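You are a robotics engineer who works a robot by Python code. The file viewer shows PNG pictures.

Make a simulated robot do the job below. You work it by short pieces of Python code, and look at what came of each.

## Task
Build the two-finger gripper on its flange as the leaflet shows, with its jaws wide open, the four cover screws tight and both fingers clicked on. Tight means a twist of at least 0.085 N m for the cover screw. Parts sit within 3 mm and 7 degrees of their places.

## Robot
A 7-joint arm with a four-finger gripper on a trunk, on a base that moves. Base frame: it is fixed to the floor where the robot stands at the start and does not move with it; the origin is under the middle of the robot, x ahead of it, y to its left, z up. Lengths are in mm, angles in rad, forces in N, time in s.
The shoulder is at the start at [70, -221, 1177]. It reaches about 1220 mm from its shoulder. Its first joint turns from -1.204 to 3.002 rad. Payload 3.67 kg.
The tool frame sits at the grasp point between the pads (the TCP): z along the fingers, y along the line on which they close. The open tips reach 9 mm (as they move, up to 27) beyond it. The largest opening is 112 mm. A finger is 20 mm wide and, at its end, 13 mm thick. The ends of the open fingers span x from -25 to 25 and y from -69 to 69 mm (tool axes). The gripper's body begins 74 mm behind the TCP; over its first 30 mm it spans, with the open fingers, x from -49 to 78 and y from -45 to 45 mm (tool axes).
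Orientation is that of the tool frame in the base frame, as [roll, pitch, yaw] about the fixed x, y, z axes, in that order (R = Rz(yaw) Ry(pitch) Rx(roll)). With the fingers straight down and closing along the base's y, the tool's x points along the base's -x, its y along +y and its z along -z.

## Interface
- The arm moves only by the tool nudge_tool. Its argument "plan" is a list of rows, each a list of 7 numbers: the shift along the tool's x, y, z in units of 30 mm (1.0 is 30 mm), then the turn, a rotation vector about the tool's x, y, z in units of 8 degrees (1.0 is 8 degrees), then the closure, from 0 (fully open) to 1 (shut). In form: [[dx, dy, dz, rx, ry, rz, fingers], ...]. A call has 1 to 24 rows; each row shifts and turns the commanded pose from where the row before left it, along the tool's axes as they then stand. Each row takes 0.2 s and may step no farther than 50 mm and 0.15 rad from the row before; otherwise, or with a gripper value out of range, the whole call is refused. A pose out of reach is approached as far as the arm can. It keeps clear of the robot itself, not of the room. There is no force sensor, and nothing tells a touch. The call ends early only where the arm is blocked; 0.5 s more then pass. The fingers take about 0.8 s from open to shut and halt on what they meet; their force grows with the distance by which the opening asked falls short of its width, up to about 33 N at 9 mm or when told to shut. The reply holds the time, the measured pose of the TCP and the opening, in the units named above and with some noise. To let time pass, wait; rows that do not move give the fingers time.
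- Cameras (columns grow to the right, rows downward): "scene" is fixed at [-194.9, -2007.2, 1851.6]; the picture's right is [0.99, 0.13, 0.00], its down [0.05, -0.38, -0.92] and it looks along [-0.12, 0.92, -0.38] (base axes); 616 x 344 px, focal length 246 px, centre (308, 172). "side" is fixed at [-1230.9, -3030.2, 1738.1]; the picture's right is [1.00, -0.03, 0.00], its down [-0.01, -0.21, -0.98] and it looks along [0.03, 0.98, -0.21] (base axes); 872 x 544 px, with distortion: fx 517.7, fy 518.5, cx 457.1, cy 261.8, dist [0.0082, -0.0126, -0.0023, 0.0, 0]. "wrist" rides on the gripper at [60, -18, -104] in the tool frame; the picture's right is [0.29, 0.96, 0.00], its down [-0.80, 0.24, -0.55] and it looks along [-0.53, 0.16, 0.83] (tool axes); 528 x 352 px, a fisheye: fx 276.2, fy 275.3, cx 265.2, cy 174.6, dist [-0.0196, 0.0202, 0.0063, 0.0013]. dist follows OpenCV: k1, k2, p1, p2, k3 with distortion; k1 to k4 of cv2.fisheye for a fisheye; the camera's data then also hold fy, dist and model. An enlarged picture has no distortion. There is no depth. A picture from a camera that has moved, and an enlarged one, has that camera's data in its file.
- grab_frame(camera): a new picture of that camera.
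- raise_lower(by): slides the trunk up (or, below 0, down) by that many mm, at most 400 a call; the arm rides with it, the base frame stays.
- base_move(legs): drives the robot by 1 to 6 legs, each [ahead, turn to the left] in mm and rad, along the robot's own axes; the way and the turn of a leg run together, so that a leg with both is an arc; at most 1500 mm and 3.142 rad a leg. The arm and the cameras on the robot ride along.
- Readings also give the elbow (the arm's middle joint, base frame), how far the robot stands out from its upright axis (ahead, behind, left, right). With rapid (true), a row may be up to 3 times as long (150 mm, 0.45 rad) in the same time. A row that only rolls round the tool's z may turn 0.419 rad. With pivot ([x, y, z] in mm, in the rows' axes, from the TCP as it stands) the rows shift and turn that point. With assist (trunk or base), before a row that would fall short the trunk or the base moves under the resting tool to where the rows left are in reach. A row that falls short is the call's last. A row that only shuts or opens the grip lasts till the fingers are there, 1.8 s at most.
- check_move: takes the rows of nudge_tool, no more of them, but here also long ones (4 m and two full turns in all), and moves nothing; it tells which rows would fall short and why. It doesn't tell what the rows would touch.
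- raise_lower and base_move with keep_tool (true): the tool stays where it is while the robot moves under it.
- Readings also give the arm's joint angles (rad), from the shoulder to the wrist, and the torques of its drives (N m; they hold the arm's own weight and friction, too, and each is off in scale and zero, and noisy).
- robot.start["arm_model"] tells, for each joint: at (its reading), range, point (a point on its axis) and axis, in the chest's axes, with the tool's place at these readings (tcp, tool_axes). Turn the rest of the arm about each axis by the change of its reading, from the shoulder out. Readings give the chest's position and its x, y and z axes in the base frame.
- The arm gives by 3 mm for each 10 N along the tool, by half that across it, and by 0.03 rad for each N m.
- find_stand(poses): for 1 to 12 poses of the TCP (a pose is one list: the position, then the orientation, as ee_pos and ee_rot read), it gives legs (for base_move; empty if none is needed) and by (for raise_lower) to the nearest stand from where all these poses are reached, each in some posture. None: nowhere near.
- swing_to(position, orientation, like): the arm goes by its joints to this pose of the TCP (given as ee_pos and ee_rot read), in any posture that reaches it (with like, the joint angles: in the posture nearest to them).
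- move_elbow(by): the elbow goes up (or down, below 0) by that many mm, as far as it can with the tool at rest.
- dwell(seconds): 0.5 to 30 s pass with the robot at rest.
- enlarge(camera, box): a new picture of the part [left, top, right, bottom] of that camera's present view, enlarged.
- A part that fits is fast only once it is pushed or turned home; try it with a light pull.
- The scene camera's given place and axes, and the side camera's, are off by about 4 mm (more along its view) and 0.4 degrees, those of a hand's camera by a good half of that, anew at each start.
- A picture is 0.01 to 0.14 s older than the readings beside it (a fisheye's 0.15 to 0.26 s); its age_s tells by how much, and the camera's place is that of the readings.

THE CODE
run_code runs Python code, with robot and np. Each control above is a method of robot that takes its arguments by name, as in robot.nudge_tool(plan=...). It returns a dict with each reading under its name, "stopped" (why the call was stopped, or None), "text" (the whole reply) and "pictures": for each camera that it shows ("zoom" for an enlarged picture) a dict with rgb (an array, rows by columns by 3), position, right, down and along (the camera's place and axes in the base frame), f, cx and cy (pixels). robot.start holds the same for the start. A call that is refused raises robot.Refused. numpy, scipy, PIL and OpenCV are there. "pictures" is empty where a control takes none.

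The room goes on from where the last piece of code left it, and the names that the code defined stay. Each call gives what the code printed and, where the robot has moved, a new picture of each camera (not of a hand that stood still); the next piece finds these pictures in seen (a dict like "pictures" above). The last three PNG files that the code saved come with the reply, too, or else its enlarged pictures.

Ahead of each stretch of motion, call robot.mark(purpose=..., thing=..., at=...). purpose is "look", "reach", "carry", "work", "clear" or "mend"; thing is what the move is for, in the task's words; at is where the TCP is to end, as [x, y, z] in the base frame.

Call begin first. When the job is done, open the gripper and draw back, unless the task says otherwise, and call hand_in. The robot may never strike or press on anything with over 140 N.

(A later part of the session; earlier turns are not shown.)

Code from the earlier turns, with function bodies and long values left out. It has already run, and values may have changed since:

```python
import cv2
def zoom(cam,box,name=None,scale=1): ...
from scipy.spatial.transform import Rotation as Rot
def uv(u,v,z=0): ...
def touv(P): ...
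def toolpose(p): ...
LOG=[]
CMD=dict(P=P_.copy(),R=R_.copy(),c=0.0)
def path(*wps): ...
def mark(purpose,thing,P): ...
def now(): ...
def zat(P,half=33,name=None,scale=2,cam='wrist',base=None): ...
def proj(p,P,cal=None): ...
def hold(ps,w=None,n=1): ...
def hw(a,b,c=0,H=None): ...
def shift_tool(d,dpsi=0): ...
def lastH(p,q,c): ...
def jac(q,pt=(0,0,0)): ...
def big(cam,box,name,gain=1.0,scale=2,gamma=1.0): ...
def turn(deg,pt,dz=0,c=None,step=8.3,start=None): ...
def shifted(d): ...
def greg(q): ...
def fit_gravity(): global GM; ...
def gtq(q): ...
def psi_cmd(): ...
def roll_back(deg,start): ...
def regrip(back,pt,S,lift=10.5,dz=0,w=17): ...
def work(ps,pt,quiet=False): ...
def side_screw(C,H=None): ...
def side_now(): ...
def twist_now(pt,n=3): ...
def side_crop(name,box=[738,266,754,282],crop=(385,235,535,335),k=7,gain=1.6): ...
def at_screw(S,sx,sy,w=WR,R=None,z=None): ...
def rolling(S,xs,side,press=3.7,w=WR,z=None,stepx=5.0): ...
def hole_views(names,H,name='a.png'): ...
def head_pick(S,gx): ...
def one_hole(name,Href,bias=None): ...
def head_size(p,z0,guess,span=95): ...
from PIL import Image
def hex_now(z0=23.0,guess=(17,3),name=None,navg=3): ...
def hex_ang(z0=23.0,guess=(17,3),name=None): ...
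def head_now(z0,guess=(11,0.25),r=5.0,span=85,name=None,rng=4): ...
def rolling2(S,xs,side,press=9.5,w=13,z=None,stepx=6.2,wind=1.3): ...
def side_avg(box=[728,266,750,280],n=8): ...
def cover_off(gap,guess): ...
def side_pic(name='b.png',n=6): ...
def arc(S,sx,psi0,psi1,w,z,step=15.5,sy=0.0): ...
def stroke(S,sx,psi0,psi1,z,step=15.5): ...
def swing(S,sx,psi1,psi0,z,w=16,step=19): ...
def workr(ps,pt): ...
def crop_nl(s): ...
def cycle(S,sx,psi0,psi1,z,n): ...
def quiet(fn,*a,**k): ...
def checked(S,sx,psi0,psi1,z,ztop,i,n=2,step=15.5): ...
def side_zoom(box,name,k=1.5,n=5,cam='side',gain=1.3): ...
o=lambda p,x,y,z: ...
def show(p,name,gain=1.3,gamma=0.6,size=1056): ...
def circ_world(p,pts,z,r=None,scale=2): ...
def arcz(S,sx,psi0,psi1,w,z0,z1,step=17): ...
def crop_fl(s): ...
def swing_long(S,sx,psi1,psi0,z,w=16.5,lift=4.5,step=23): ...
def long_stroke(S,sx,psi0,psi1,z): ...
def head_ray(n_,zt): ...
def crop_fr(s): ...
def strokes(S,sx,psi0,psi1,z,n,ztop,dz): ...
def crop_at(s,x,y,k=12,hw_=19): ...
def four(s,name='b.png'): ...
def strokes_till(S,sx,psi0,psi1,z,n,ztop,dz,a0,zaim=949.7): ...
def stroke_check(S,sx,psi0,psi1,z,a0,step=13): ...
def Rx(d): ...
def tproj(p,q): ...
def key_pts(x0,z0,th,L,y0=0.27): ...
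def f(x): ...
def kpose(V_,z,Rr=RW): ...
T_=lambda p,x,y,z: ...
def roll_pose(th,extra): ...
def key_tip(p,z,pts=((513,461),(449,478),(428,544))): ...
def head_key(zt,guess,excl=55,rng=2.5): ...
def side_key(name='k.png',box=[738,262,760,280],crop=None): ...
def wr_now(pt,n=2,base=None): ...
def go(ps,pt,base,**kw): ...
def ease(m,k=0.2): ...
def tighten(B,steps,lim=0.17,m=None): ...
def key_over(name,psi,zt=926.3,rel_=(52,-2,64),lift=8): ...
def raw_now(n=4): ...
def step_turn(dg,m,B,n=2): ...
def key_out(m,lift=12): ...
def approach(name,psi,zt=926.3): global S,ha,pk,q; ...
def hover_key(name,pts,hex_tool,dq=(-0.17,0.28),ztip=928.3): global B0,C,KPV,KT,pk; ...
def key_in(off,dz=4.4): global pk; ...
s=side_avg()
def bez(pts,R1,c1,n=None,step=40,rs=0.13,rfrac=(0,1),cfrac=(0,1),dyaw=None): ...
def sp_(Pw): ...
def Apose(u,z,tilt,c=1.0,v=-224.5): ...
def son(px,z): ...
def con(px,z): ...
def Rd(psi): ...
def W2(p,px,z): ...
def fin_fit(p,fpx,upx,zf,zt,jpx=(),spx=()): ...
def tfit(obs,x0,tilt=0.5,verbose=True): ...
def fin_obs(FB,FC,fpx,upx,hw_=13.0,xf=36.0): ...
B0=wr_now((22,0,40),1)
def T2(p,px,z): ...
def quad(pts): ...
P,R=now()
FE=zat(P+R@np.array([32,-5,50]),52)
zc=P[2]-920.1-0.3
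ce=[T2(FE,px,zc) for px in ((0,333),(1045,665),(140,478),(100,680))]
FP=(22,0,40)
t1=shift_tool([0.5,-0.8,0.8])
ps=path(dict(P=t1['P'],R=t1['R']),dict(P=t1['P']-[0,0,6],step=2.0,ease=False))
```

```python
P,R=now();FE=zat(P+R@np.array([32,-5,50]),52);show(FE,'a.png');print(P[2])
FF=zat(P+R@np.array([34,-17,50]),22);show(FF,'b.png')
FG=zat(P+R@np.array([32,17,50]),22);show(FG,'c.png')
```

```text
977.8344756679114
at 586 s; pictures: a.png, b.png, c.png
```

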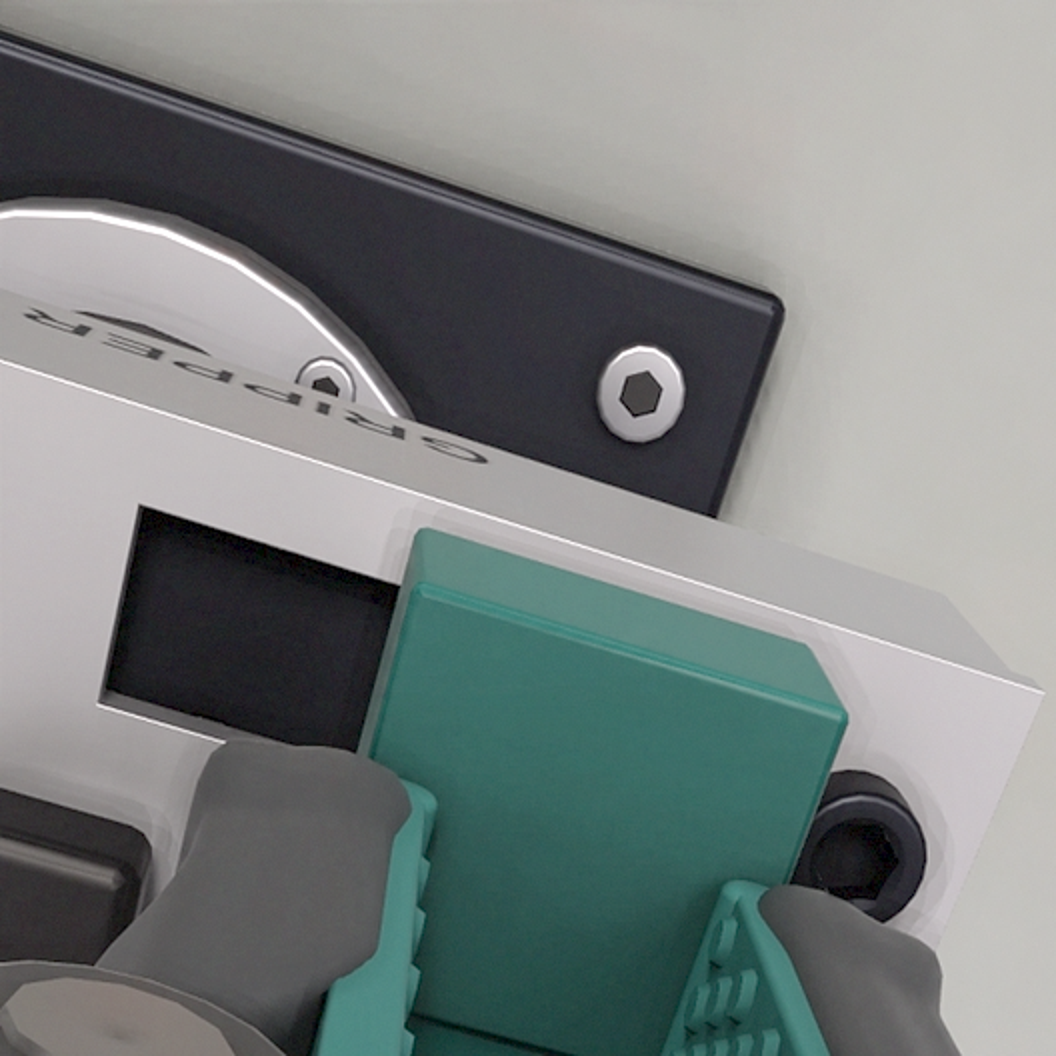

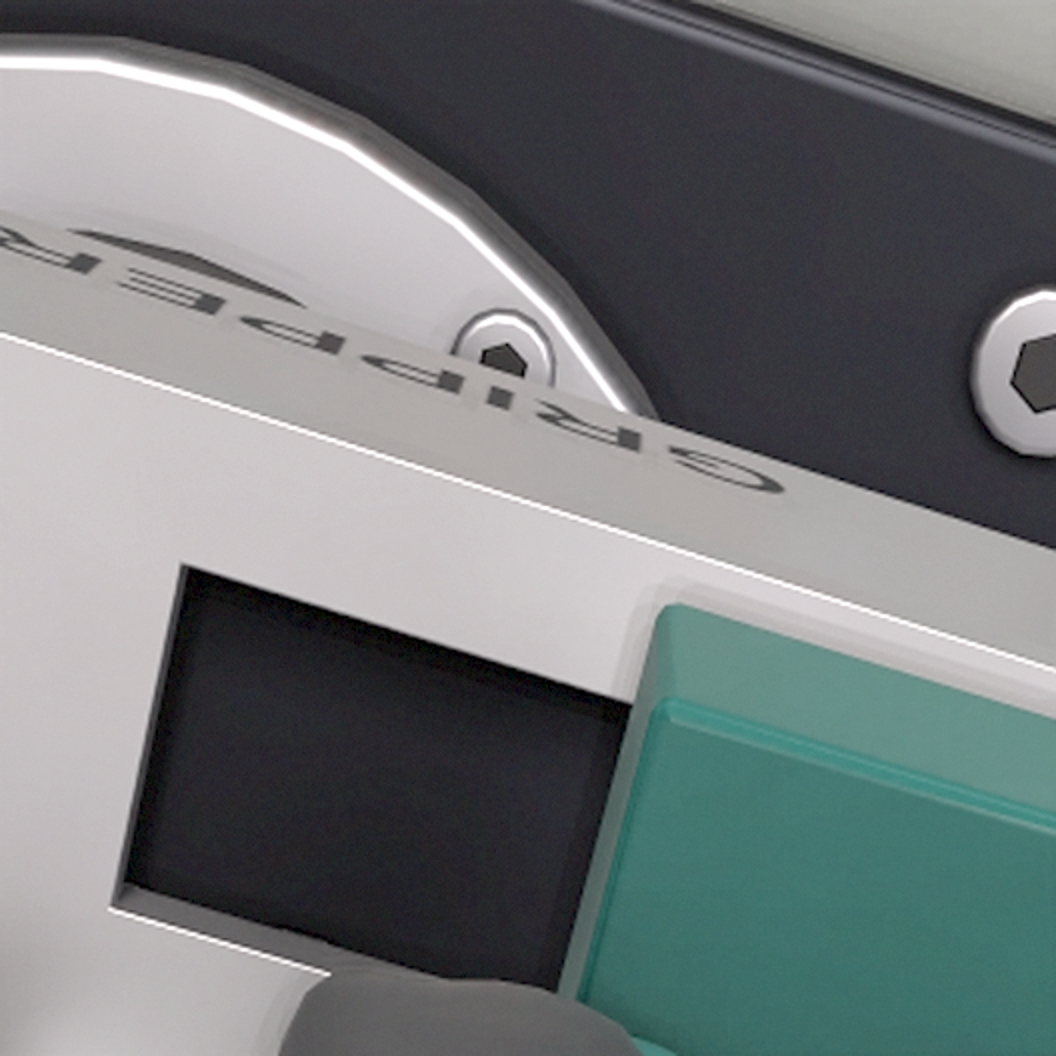

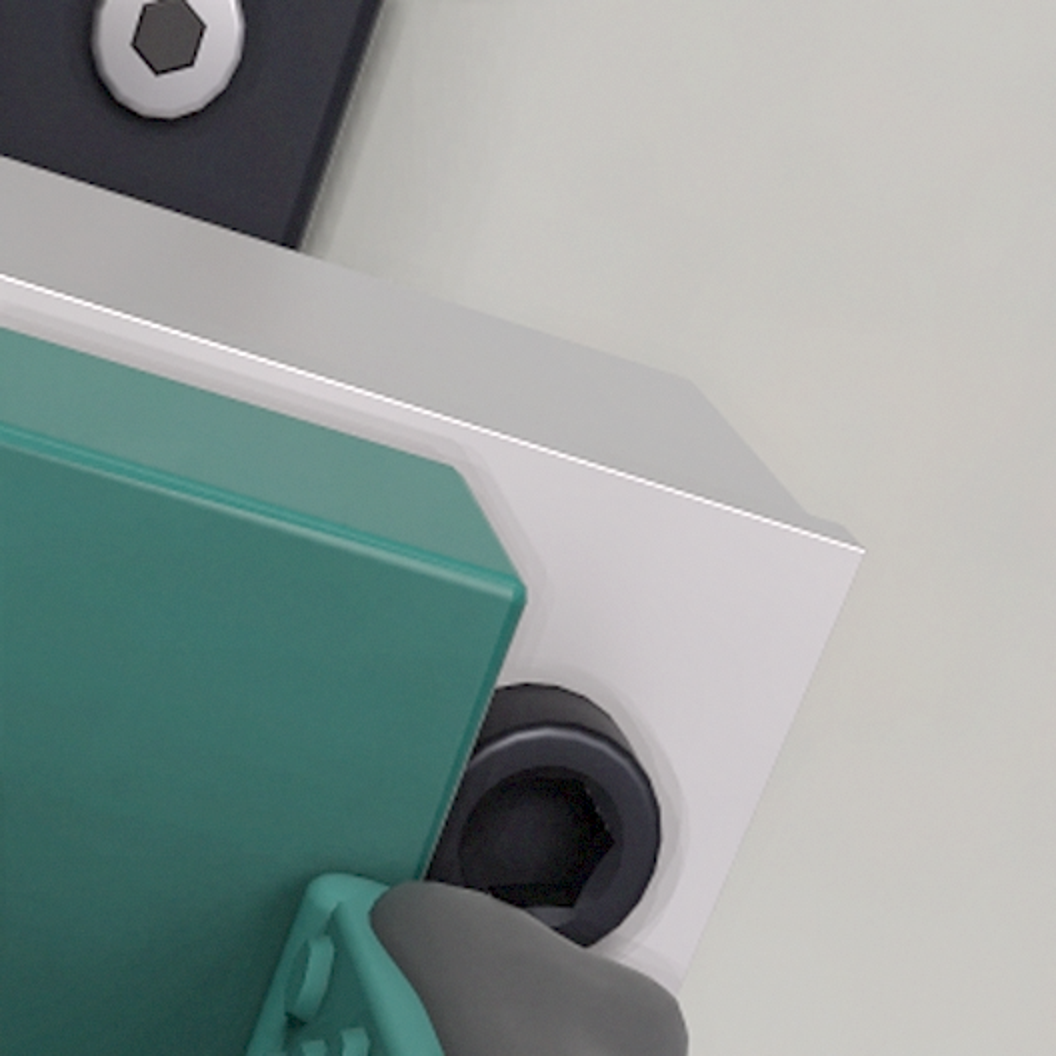

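```python
for zc in (55.8,56.5):
    ce=[T2(FE,px,zc) for px in ((0,361),(1045,692),(138,504),(98,705))]
    print(zc,np.round(ce,2).tolist(),'span y %.2f'%(ce[1][1]-ce[2][1]),'stud',(ce[2][:2]-[7.2,-29.7]).round(2),'by edge x %.2f'%((ce[0][0]+ce[1][0])/2-13.0))
print(np.round([T2(FE,px,45.7) for px in ((417,527),(808,644))],2))
Image.new('RGB',(8,8)).save('a.png')
```

```text
55.8 [[34.88, -40.23, 55.8], [34.6, 31.64, 55.8], [29.08, -30.13, 55.8], [15.83, -30.09, 55.8]] span y 61.77 stud [21.88 -0.43] by edge x 21.74
56.5 [[34.77, -40.32, 56.5], [34.49, 31.86, 56.5], [28.94, -30.18, 56.5], [15.64, -30.14, 56.5]] span y 62.04 stud [21.74 -0.48] by edge x 21.63
[[ 34.57 -12.75  45.7 ]
 [ 34.81  12.81  45.7 ]]
at 586 s; pictures: a.png
```

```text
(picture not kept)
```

```python
s1=side_avg()
def big_(s,x0,x1,y0,y1,k=9): return cv2.resize(np.clip((s[y0:y1,x0:x1]/255)**0.6*255*1.3,0,255).astype(np.uint8),None,fx=k,fy=k,interpolation=cv2.INTER_CUBIC)
Image.fromarray(np.hstack([big_(s,315,415,200,290),big_(s1,315,415,200,290)])).save('a.png')
zz=zoom('side',[728,266,750,280]);print(zz['f'],zz['rgb'].shape)
o_=np.array([330.3,243.7])-proj(zz,uv(841.2,150,926.2))
def sq(Pw): return (proj(zz,Pw)+o_-[315,200])*9
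for nm,pt in (('stud base corner',(-30.3,31,4)),('stud top 9.7',(-28.6,32.7,13.7)),('stud chamfer base',(-30.3,31,12)),('foot corner @9.7',(-36.6,24.9,13.7)),('foot corner @11.7',(-36.6,24.9,15.7)),('nl base',(-27.5,57.5,4))): print(nm,sq(hw(*pt)).round(0))
```

```text
7791.7 (545, 872, 3)
stud base corner [524. 646.]
stud top 9.7 [545. 450.]
stud chamfer base [542. 492.]
foot corner @9.7 [548. 495.]
foot corner @11.7 [552. 456.]
nl base [142. 529.]
at 586 s; pictures: a.png
```

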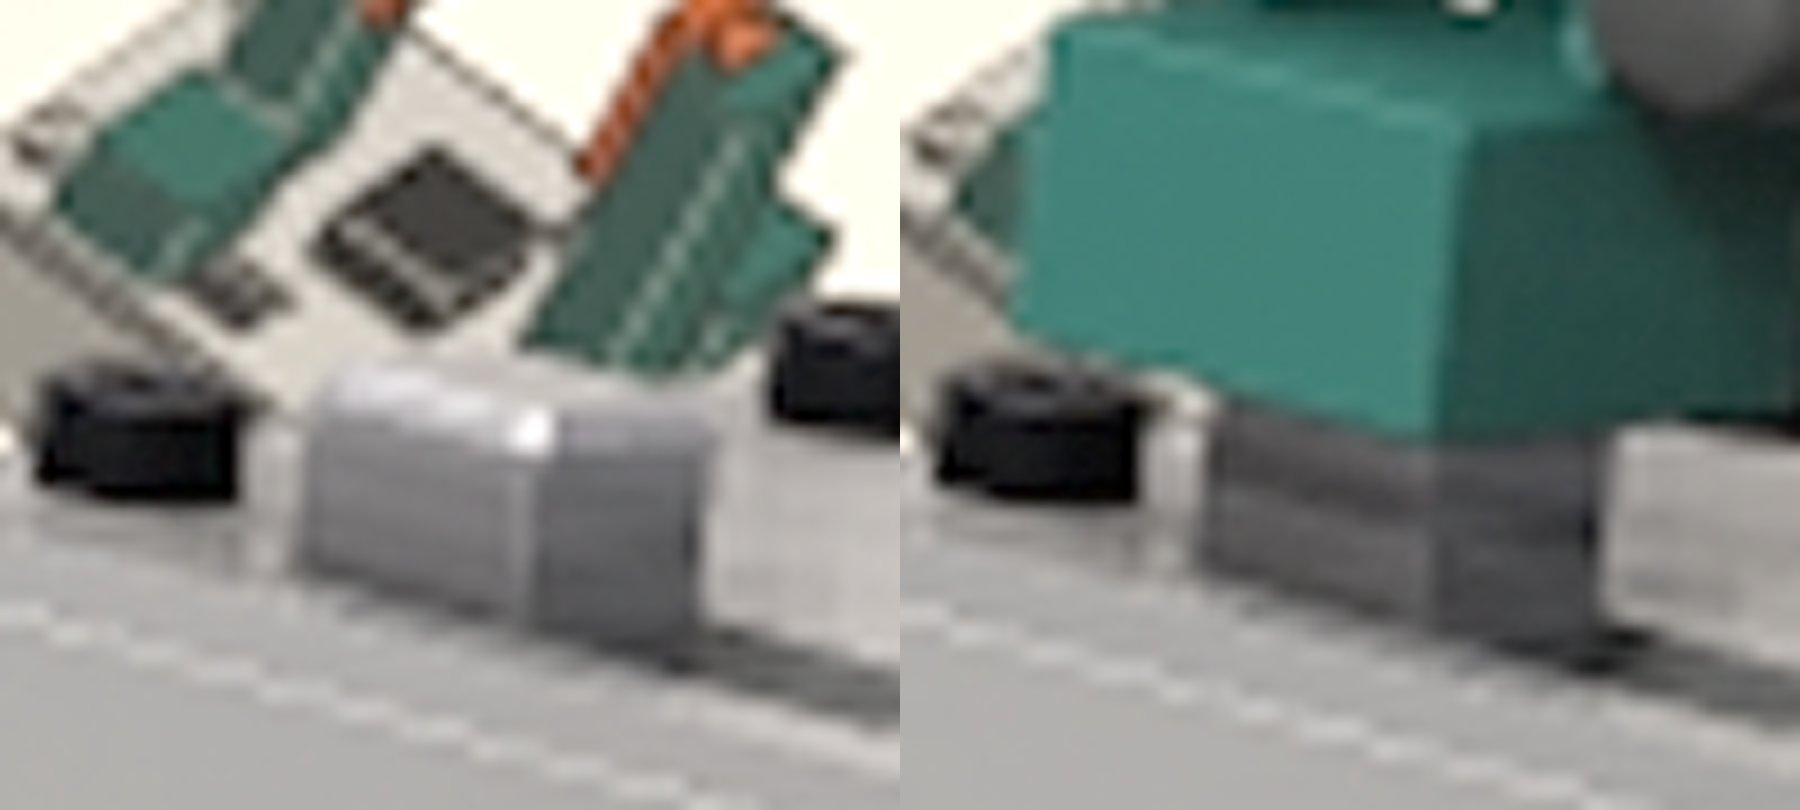

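```python
def look_foot(name='a.png'):
    global FE,P,R
    P,R=now();FE=zat(P+R@np.array([32,-5,50]),52);show(FE,name)
mark('work','first finger onto the near stud',CMD['P']-[0,0,6])
t1=shift_tool([-0.2,-0.2,-3.4]);t2=shift_tool([-1.0,-0.8,-3.4])
ps=[(t1['P'],t1['R'],1.0),((t1['P']+t2['P'])/2,t1['R'],1.0),(t2['P'],t2['R'],1.0)]
m=go(hold(ps,n=2),FP,B0)
look_foot()
s1=side_avg();Image.fromarray(big_(s1,315,455,190,290)).save('b.png')
```

```text
t 587.2 z 976.8 psi -0.6 w 18.0 F [ 1.4 -1.5 -6.2] twist -0.052
at 587 s; pictures: scene, wrist, side, a.png, b.png
```

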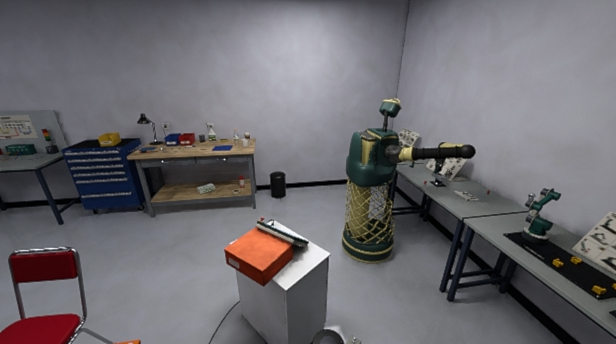

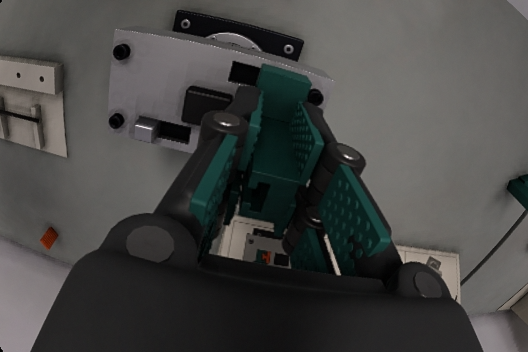

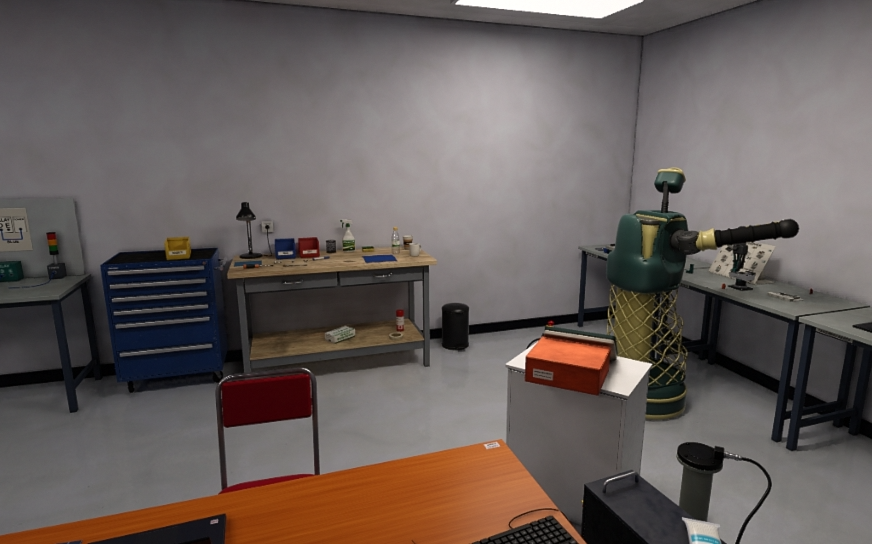

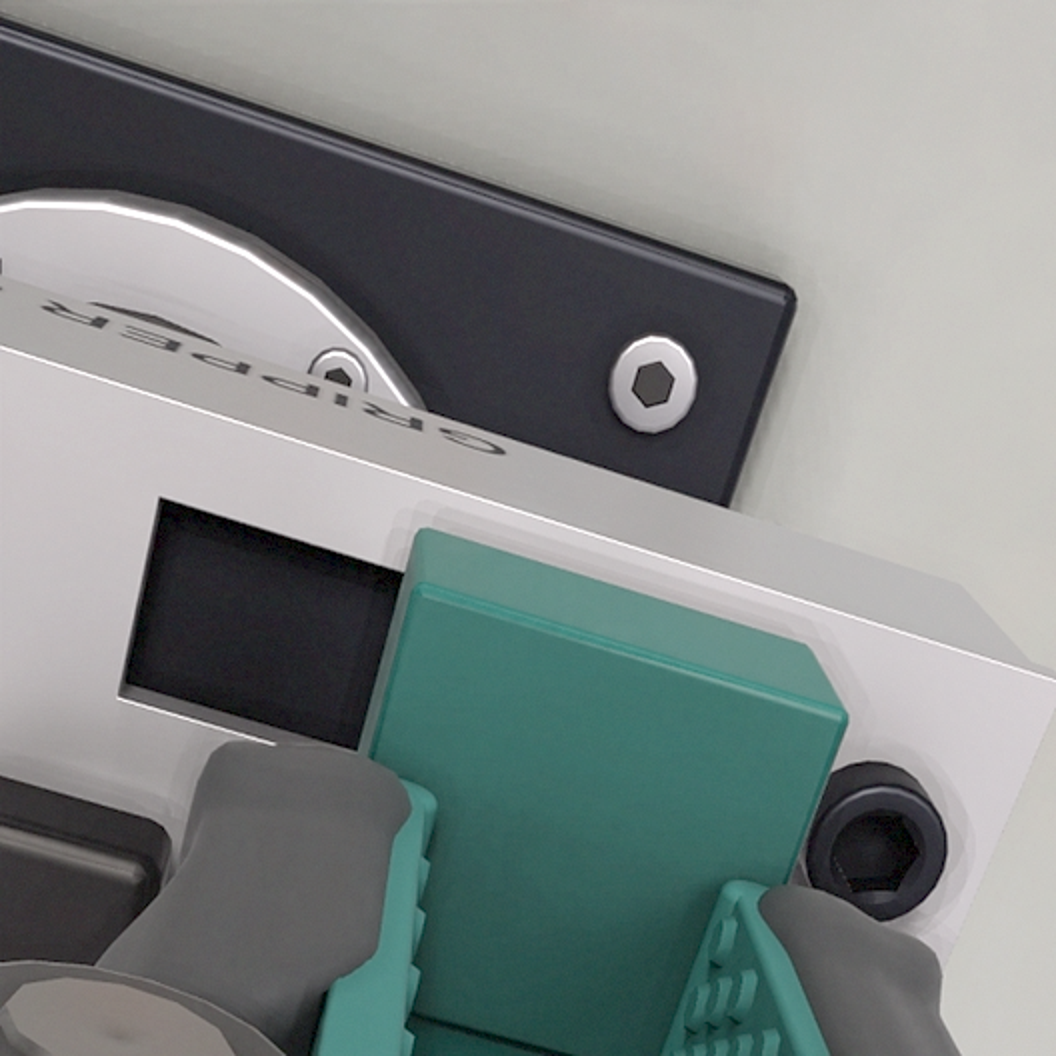

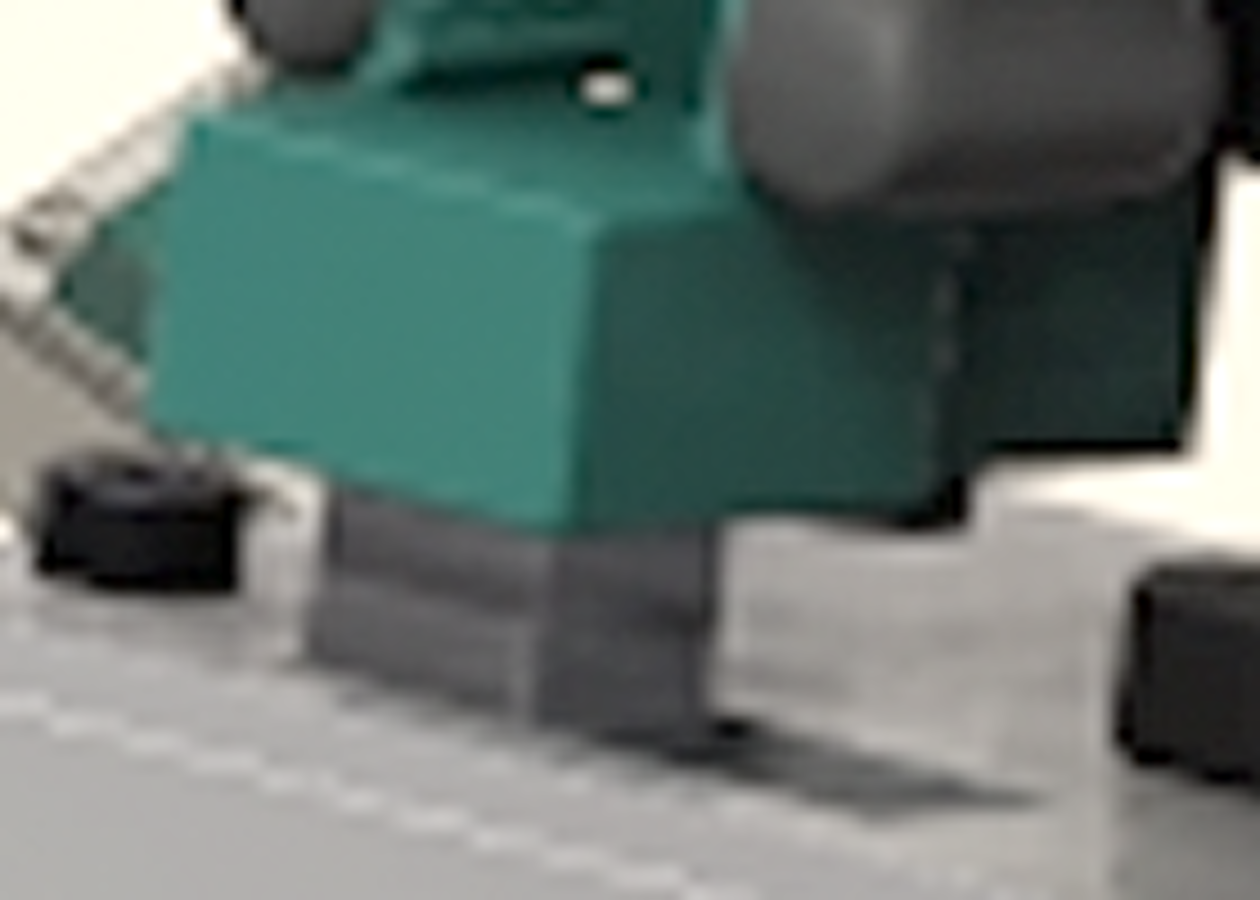

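```python
PK=np.array([22.4,0.05,45.7])
Rlev=CMD['R'].copy();Klev=CMD['P']+Rlev@PK
def fpose(d,th=0.0,c=1.0,thy=None):
    Rn=Rlev@Rot.from_rotvec(np.radians([-th,th if thy is None else thy,0])).as_matrix()
    return (Klev+Rlev@np.array(d,float)-Rn@PK,Rn,c)
ps=[fpose((-0.2,-0.2,-2.8),1.2),fpose((-0.5,-0.5,-3.0),2.6),fpose((-0.6,-0.6,-2.6),3.5),fpose((-0.6,-0.6,-0.6),3.5)]
m=go(hold(ps,n=2),PK,B0)
look_foot()
s1=side_avg();Image.fromarray(big_(s1,315,455,190,290)).save('b.png')
```

```text
t 588.5 z 974.6 psi -0.5 w 18.0 F [-1.5  1.9  2.1] twist -0.265
at 589 s; pictures: scene, wrist, side, a.png, b.png
```

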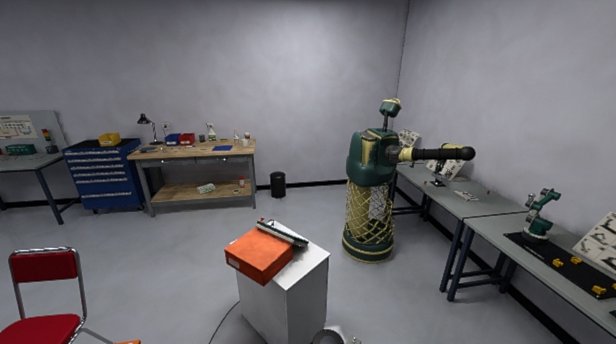

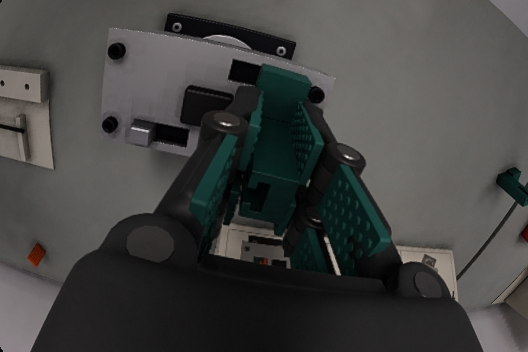

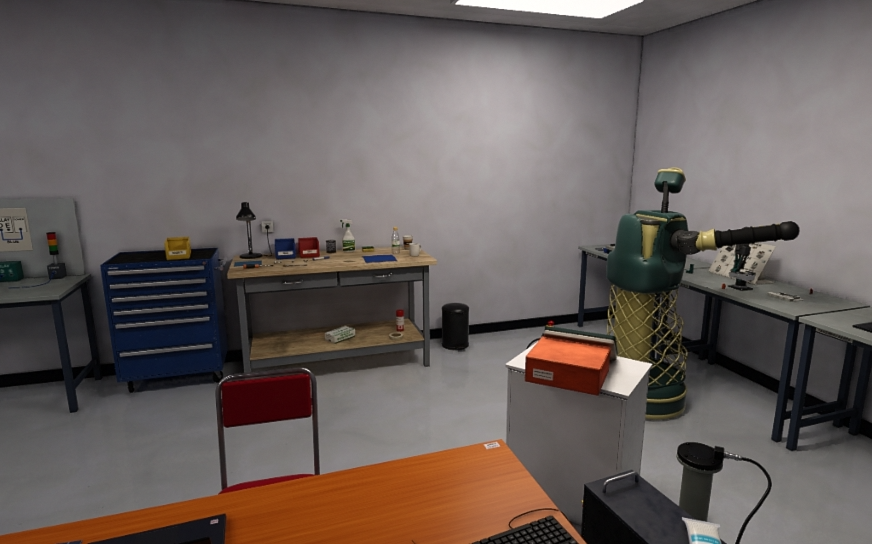

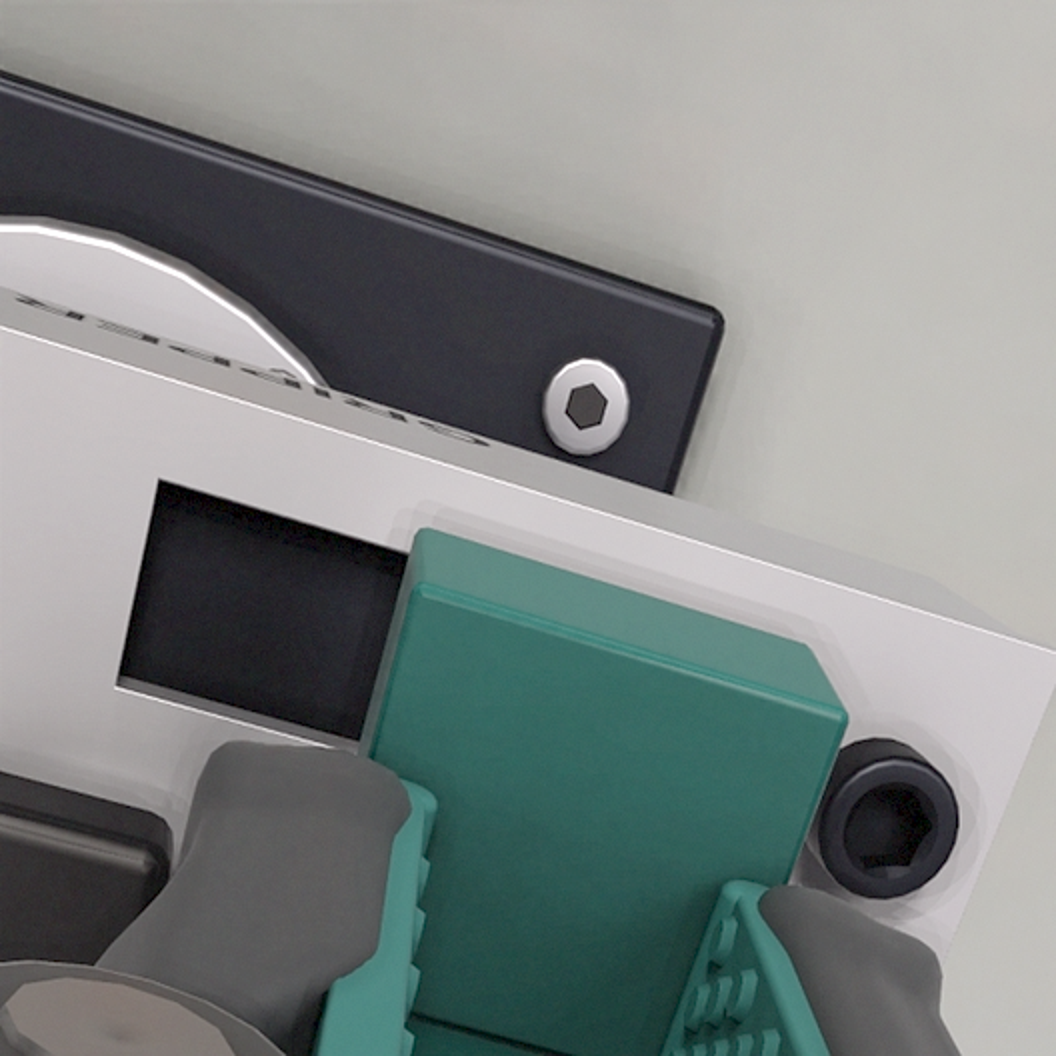

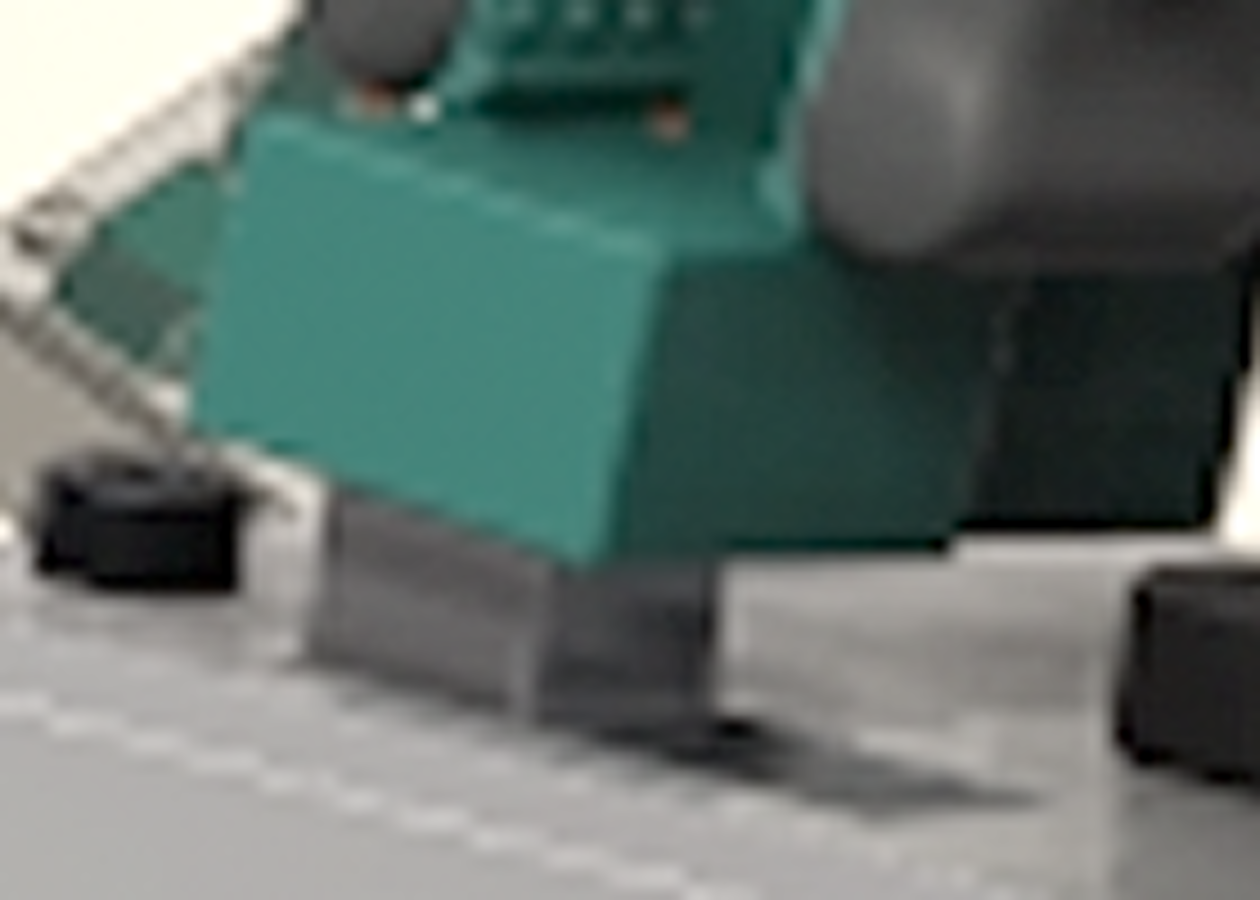

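```python
def foot_off(px=((158,479),(115,686)),edge=((0,325),(1056,651)),zc=None):
    Pp,Rp=toolpose(FE)
    K=Pp+Rp@PK
    zc=zc or 920.1
    w=[W2(FE,p,zc) for p in px];e=[W2(FE,p,zc) for p in edge]
    ey=(e[1]-e[0])/np.linalg.norm(e[1]-e[0]);ex=np.cross(ey,[0,0,-1.]);
    st=w[0]-7.1*ex+29.55*ey
    d=K-st;print('foot above cover %.1f'%(K[2]-zc),'foot-stud x %.2f y %.2f'%(d@ex,d@ey),'slot w %.2f'%np.linalg.norm(w[0]-w[1]),'yaw',np.degrees(np.arctan2(ey@Rp[:,0],ey@Rp[:,1])).round(2))
Pp,Rp=toolpose(FE);Kz=(Pp+Rp@PK)[2]
for h in (9.7,10.7): foot_off(zc=Kz-h)
print(touv(Pp+Rp@PK),touv(Klev))
for l in LOG[-4:]: print(l['t'],(l['tq']-gtq(l['q'])).round(2),touv(l['P']-l['cP']))
Image.new('RGB',(8,8)).save('a.png')
```

```text
foot above cover 9.7 foot-stud x -2.23 y -0.97 slot w 13.19 yaw -0.25
foot above cover 10.7 foot-stud x -2.11 y -0.98 slot w 13.27 yaw -0.25
[844.51 126.01 930.46] [843.44 123.73 928.  ]
585.0 [ 0.78 -1.08 -0.12  0.34  0.09  0.09  0.03] [-0.72  2.73  1.35]
586.1 [-5.85 -0.33 -5.83  1.15 -0.27  0.06  0.01] [-1.44  3.19  7.53]
587.2 [-1.58 -0.32 -2.82  0.1  -0.61  0.27 -0.08] [-2.78  2.74  3.11]
588.5 [ 2.14 -0.52  0.02  0.39  0.78 -0.37 -0.26] [0.48 2.62 1.83]
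at 589 s; pictures: a.png
```

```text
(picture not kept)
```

```python
Bt=wr_now(PK,1)
m=go(hold([fpose((-0.6,-0.6,0.9),3.5),fpose((-0.6,-0.6,2.4),3.5)],n=2),PK,Bt)
look_foot()
s1=side_avg();Image.fromarray(big_(s1,315,455,190,290)).save('b.png')
```

```text
F [-1.5  1.9  2. ] twist -0.313
t 590.1 z 971.2 psi -0.6 w 18.0 F [ 0.6 -0.8 -1.3] twist -0.012
at 590 s; pictures: scene, wrist, side, a.png, b.png
```

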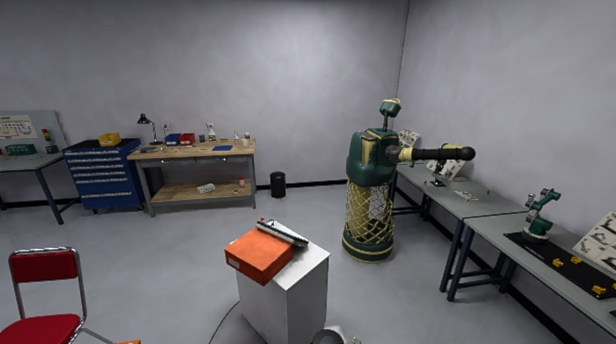

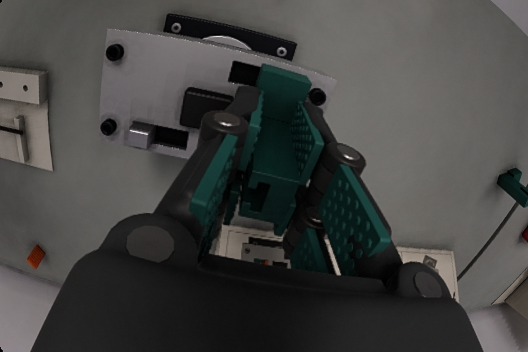

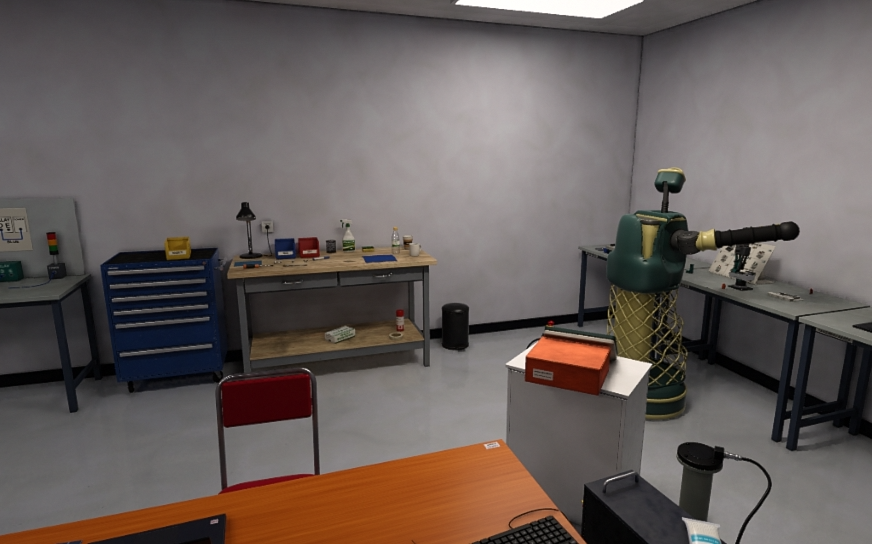

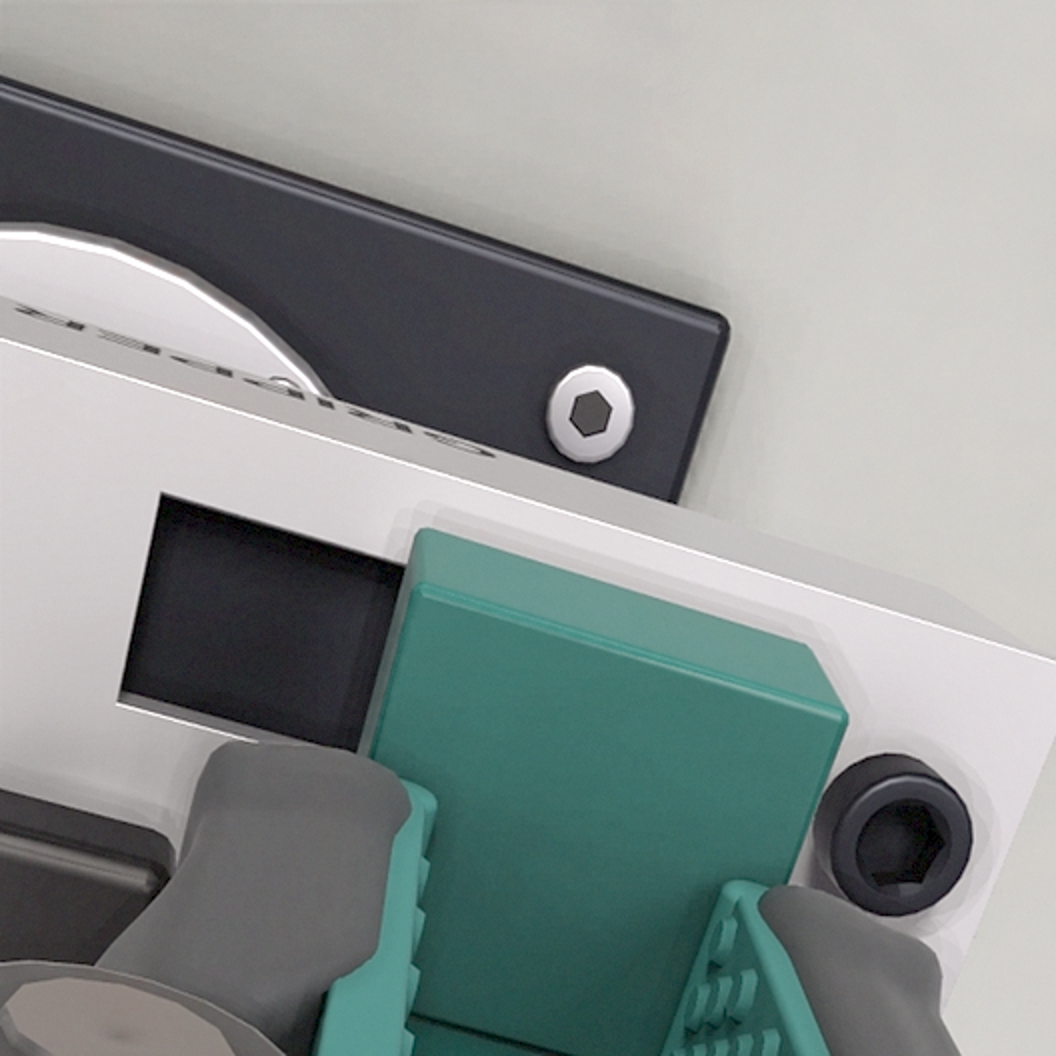

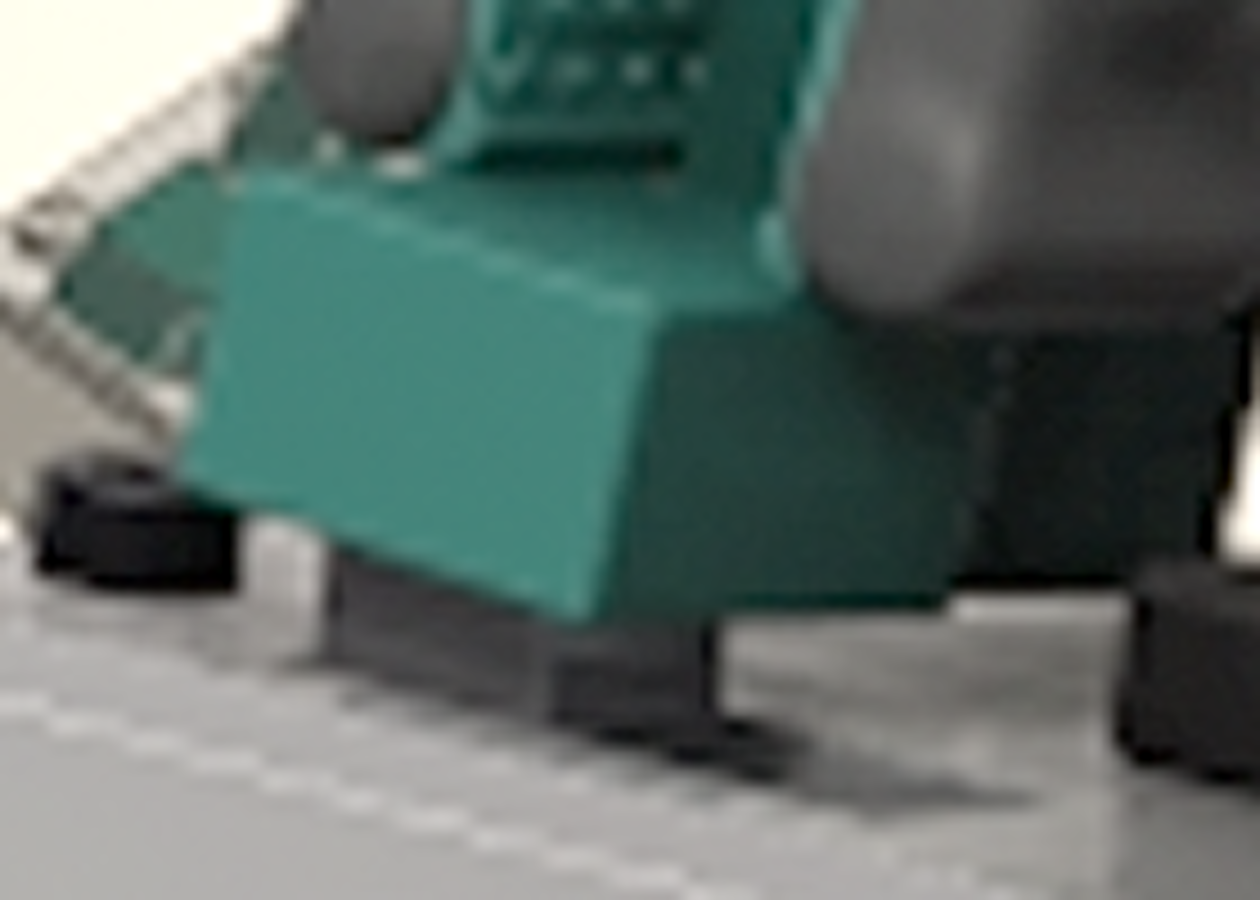

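```python
Pp,Rp=toolpose(FE);Kz=(Pp+Rp@PK)[2]
foot_off(((161,492),(116,703)),((0,338),(1056,659)),zc=Kz-7.3)
ps=[fpose((-0.9,-0.2,3.0),2.3),fpose((-1.2,0.3,3.6),1.1),fpose((-1.5,0.8,4.2),0),fpose((-1.5,0.8,5.6),0)]
m=go(hold(ps,n=2),FP,B0)
look_foot()
s1=side_avg();Image.fromarray(big_(s1,315,455,190,290)).save('b.png')
```

```text
foot above cover 7.3 foot-stud x -1.95 y -1.34 slot w 13.33 yaw -0.08
t 591.4 z 969.5 psi -0.7 w 18.0 F [ 1.1  0.3 -0.7] twist -0.080
at 591 s; pictures: scene, wrist, side, a.png, b.png
```

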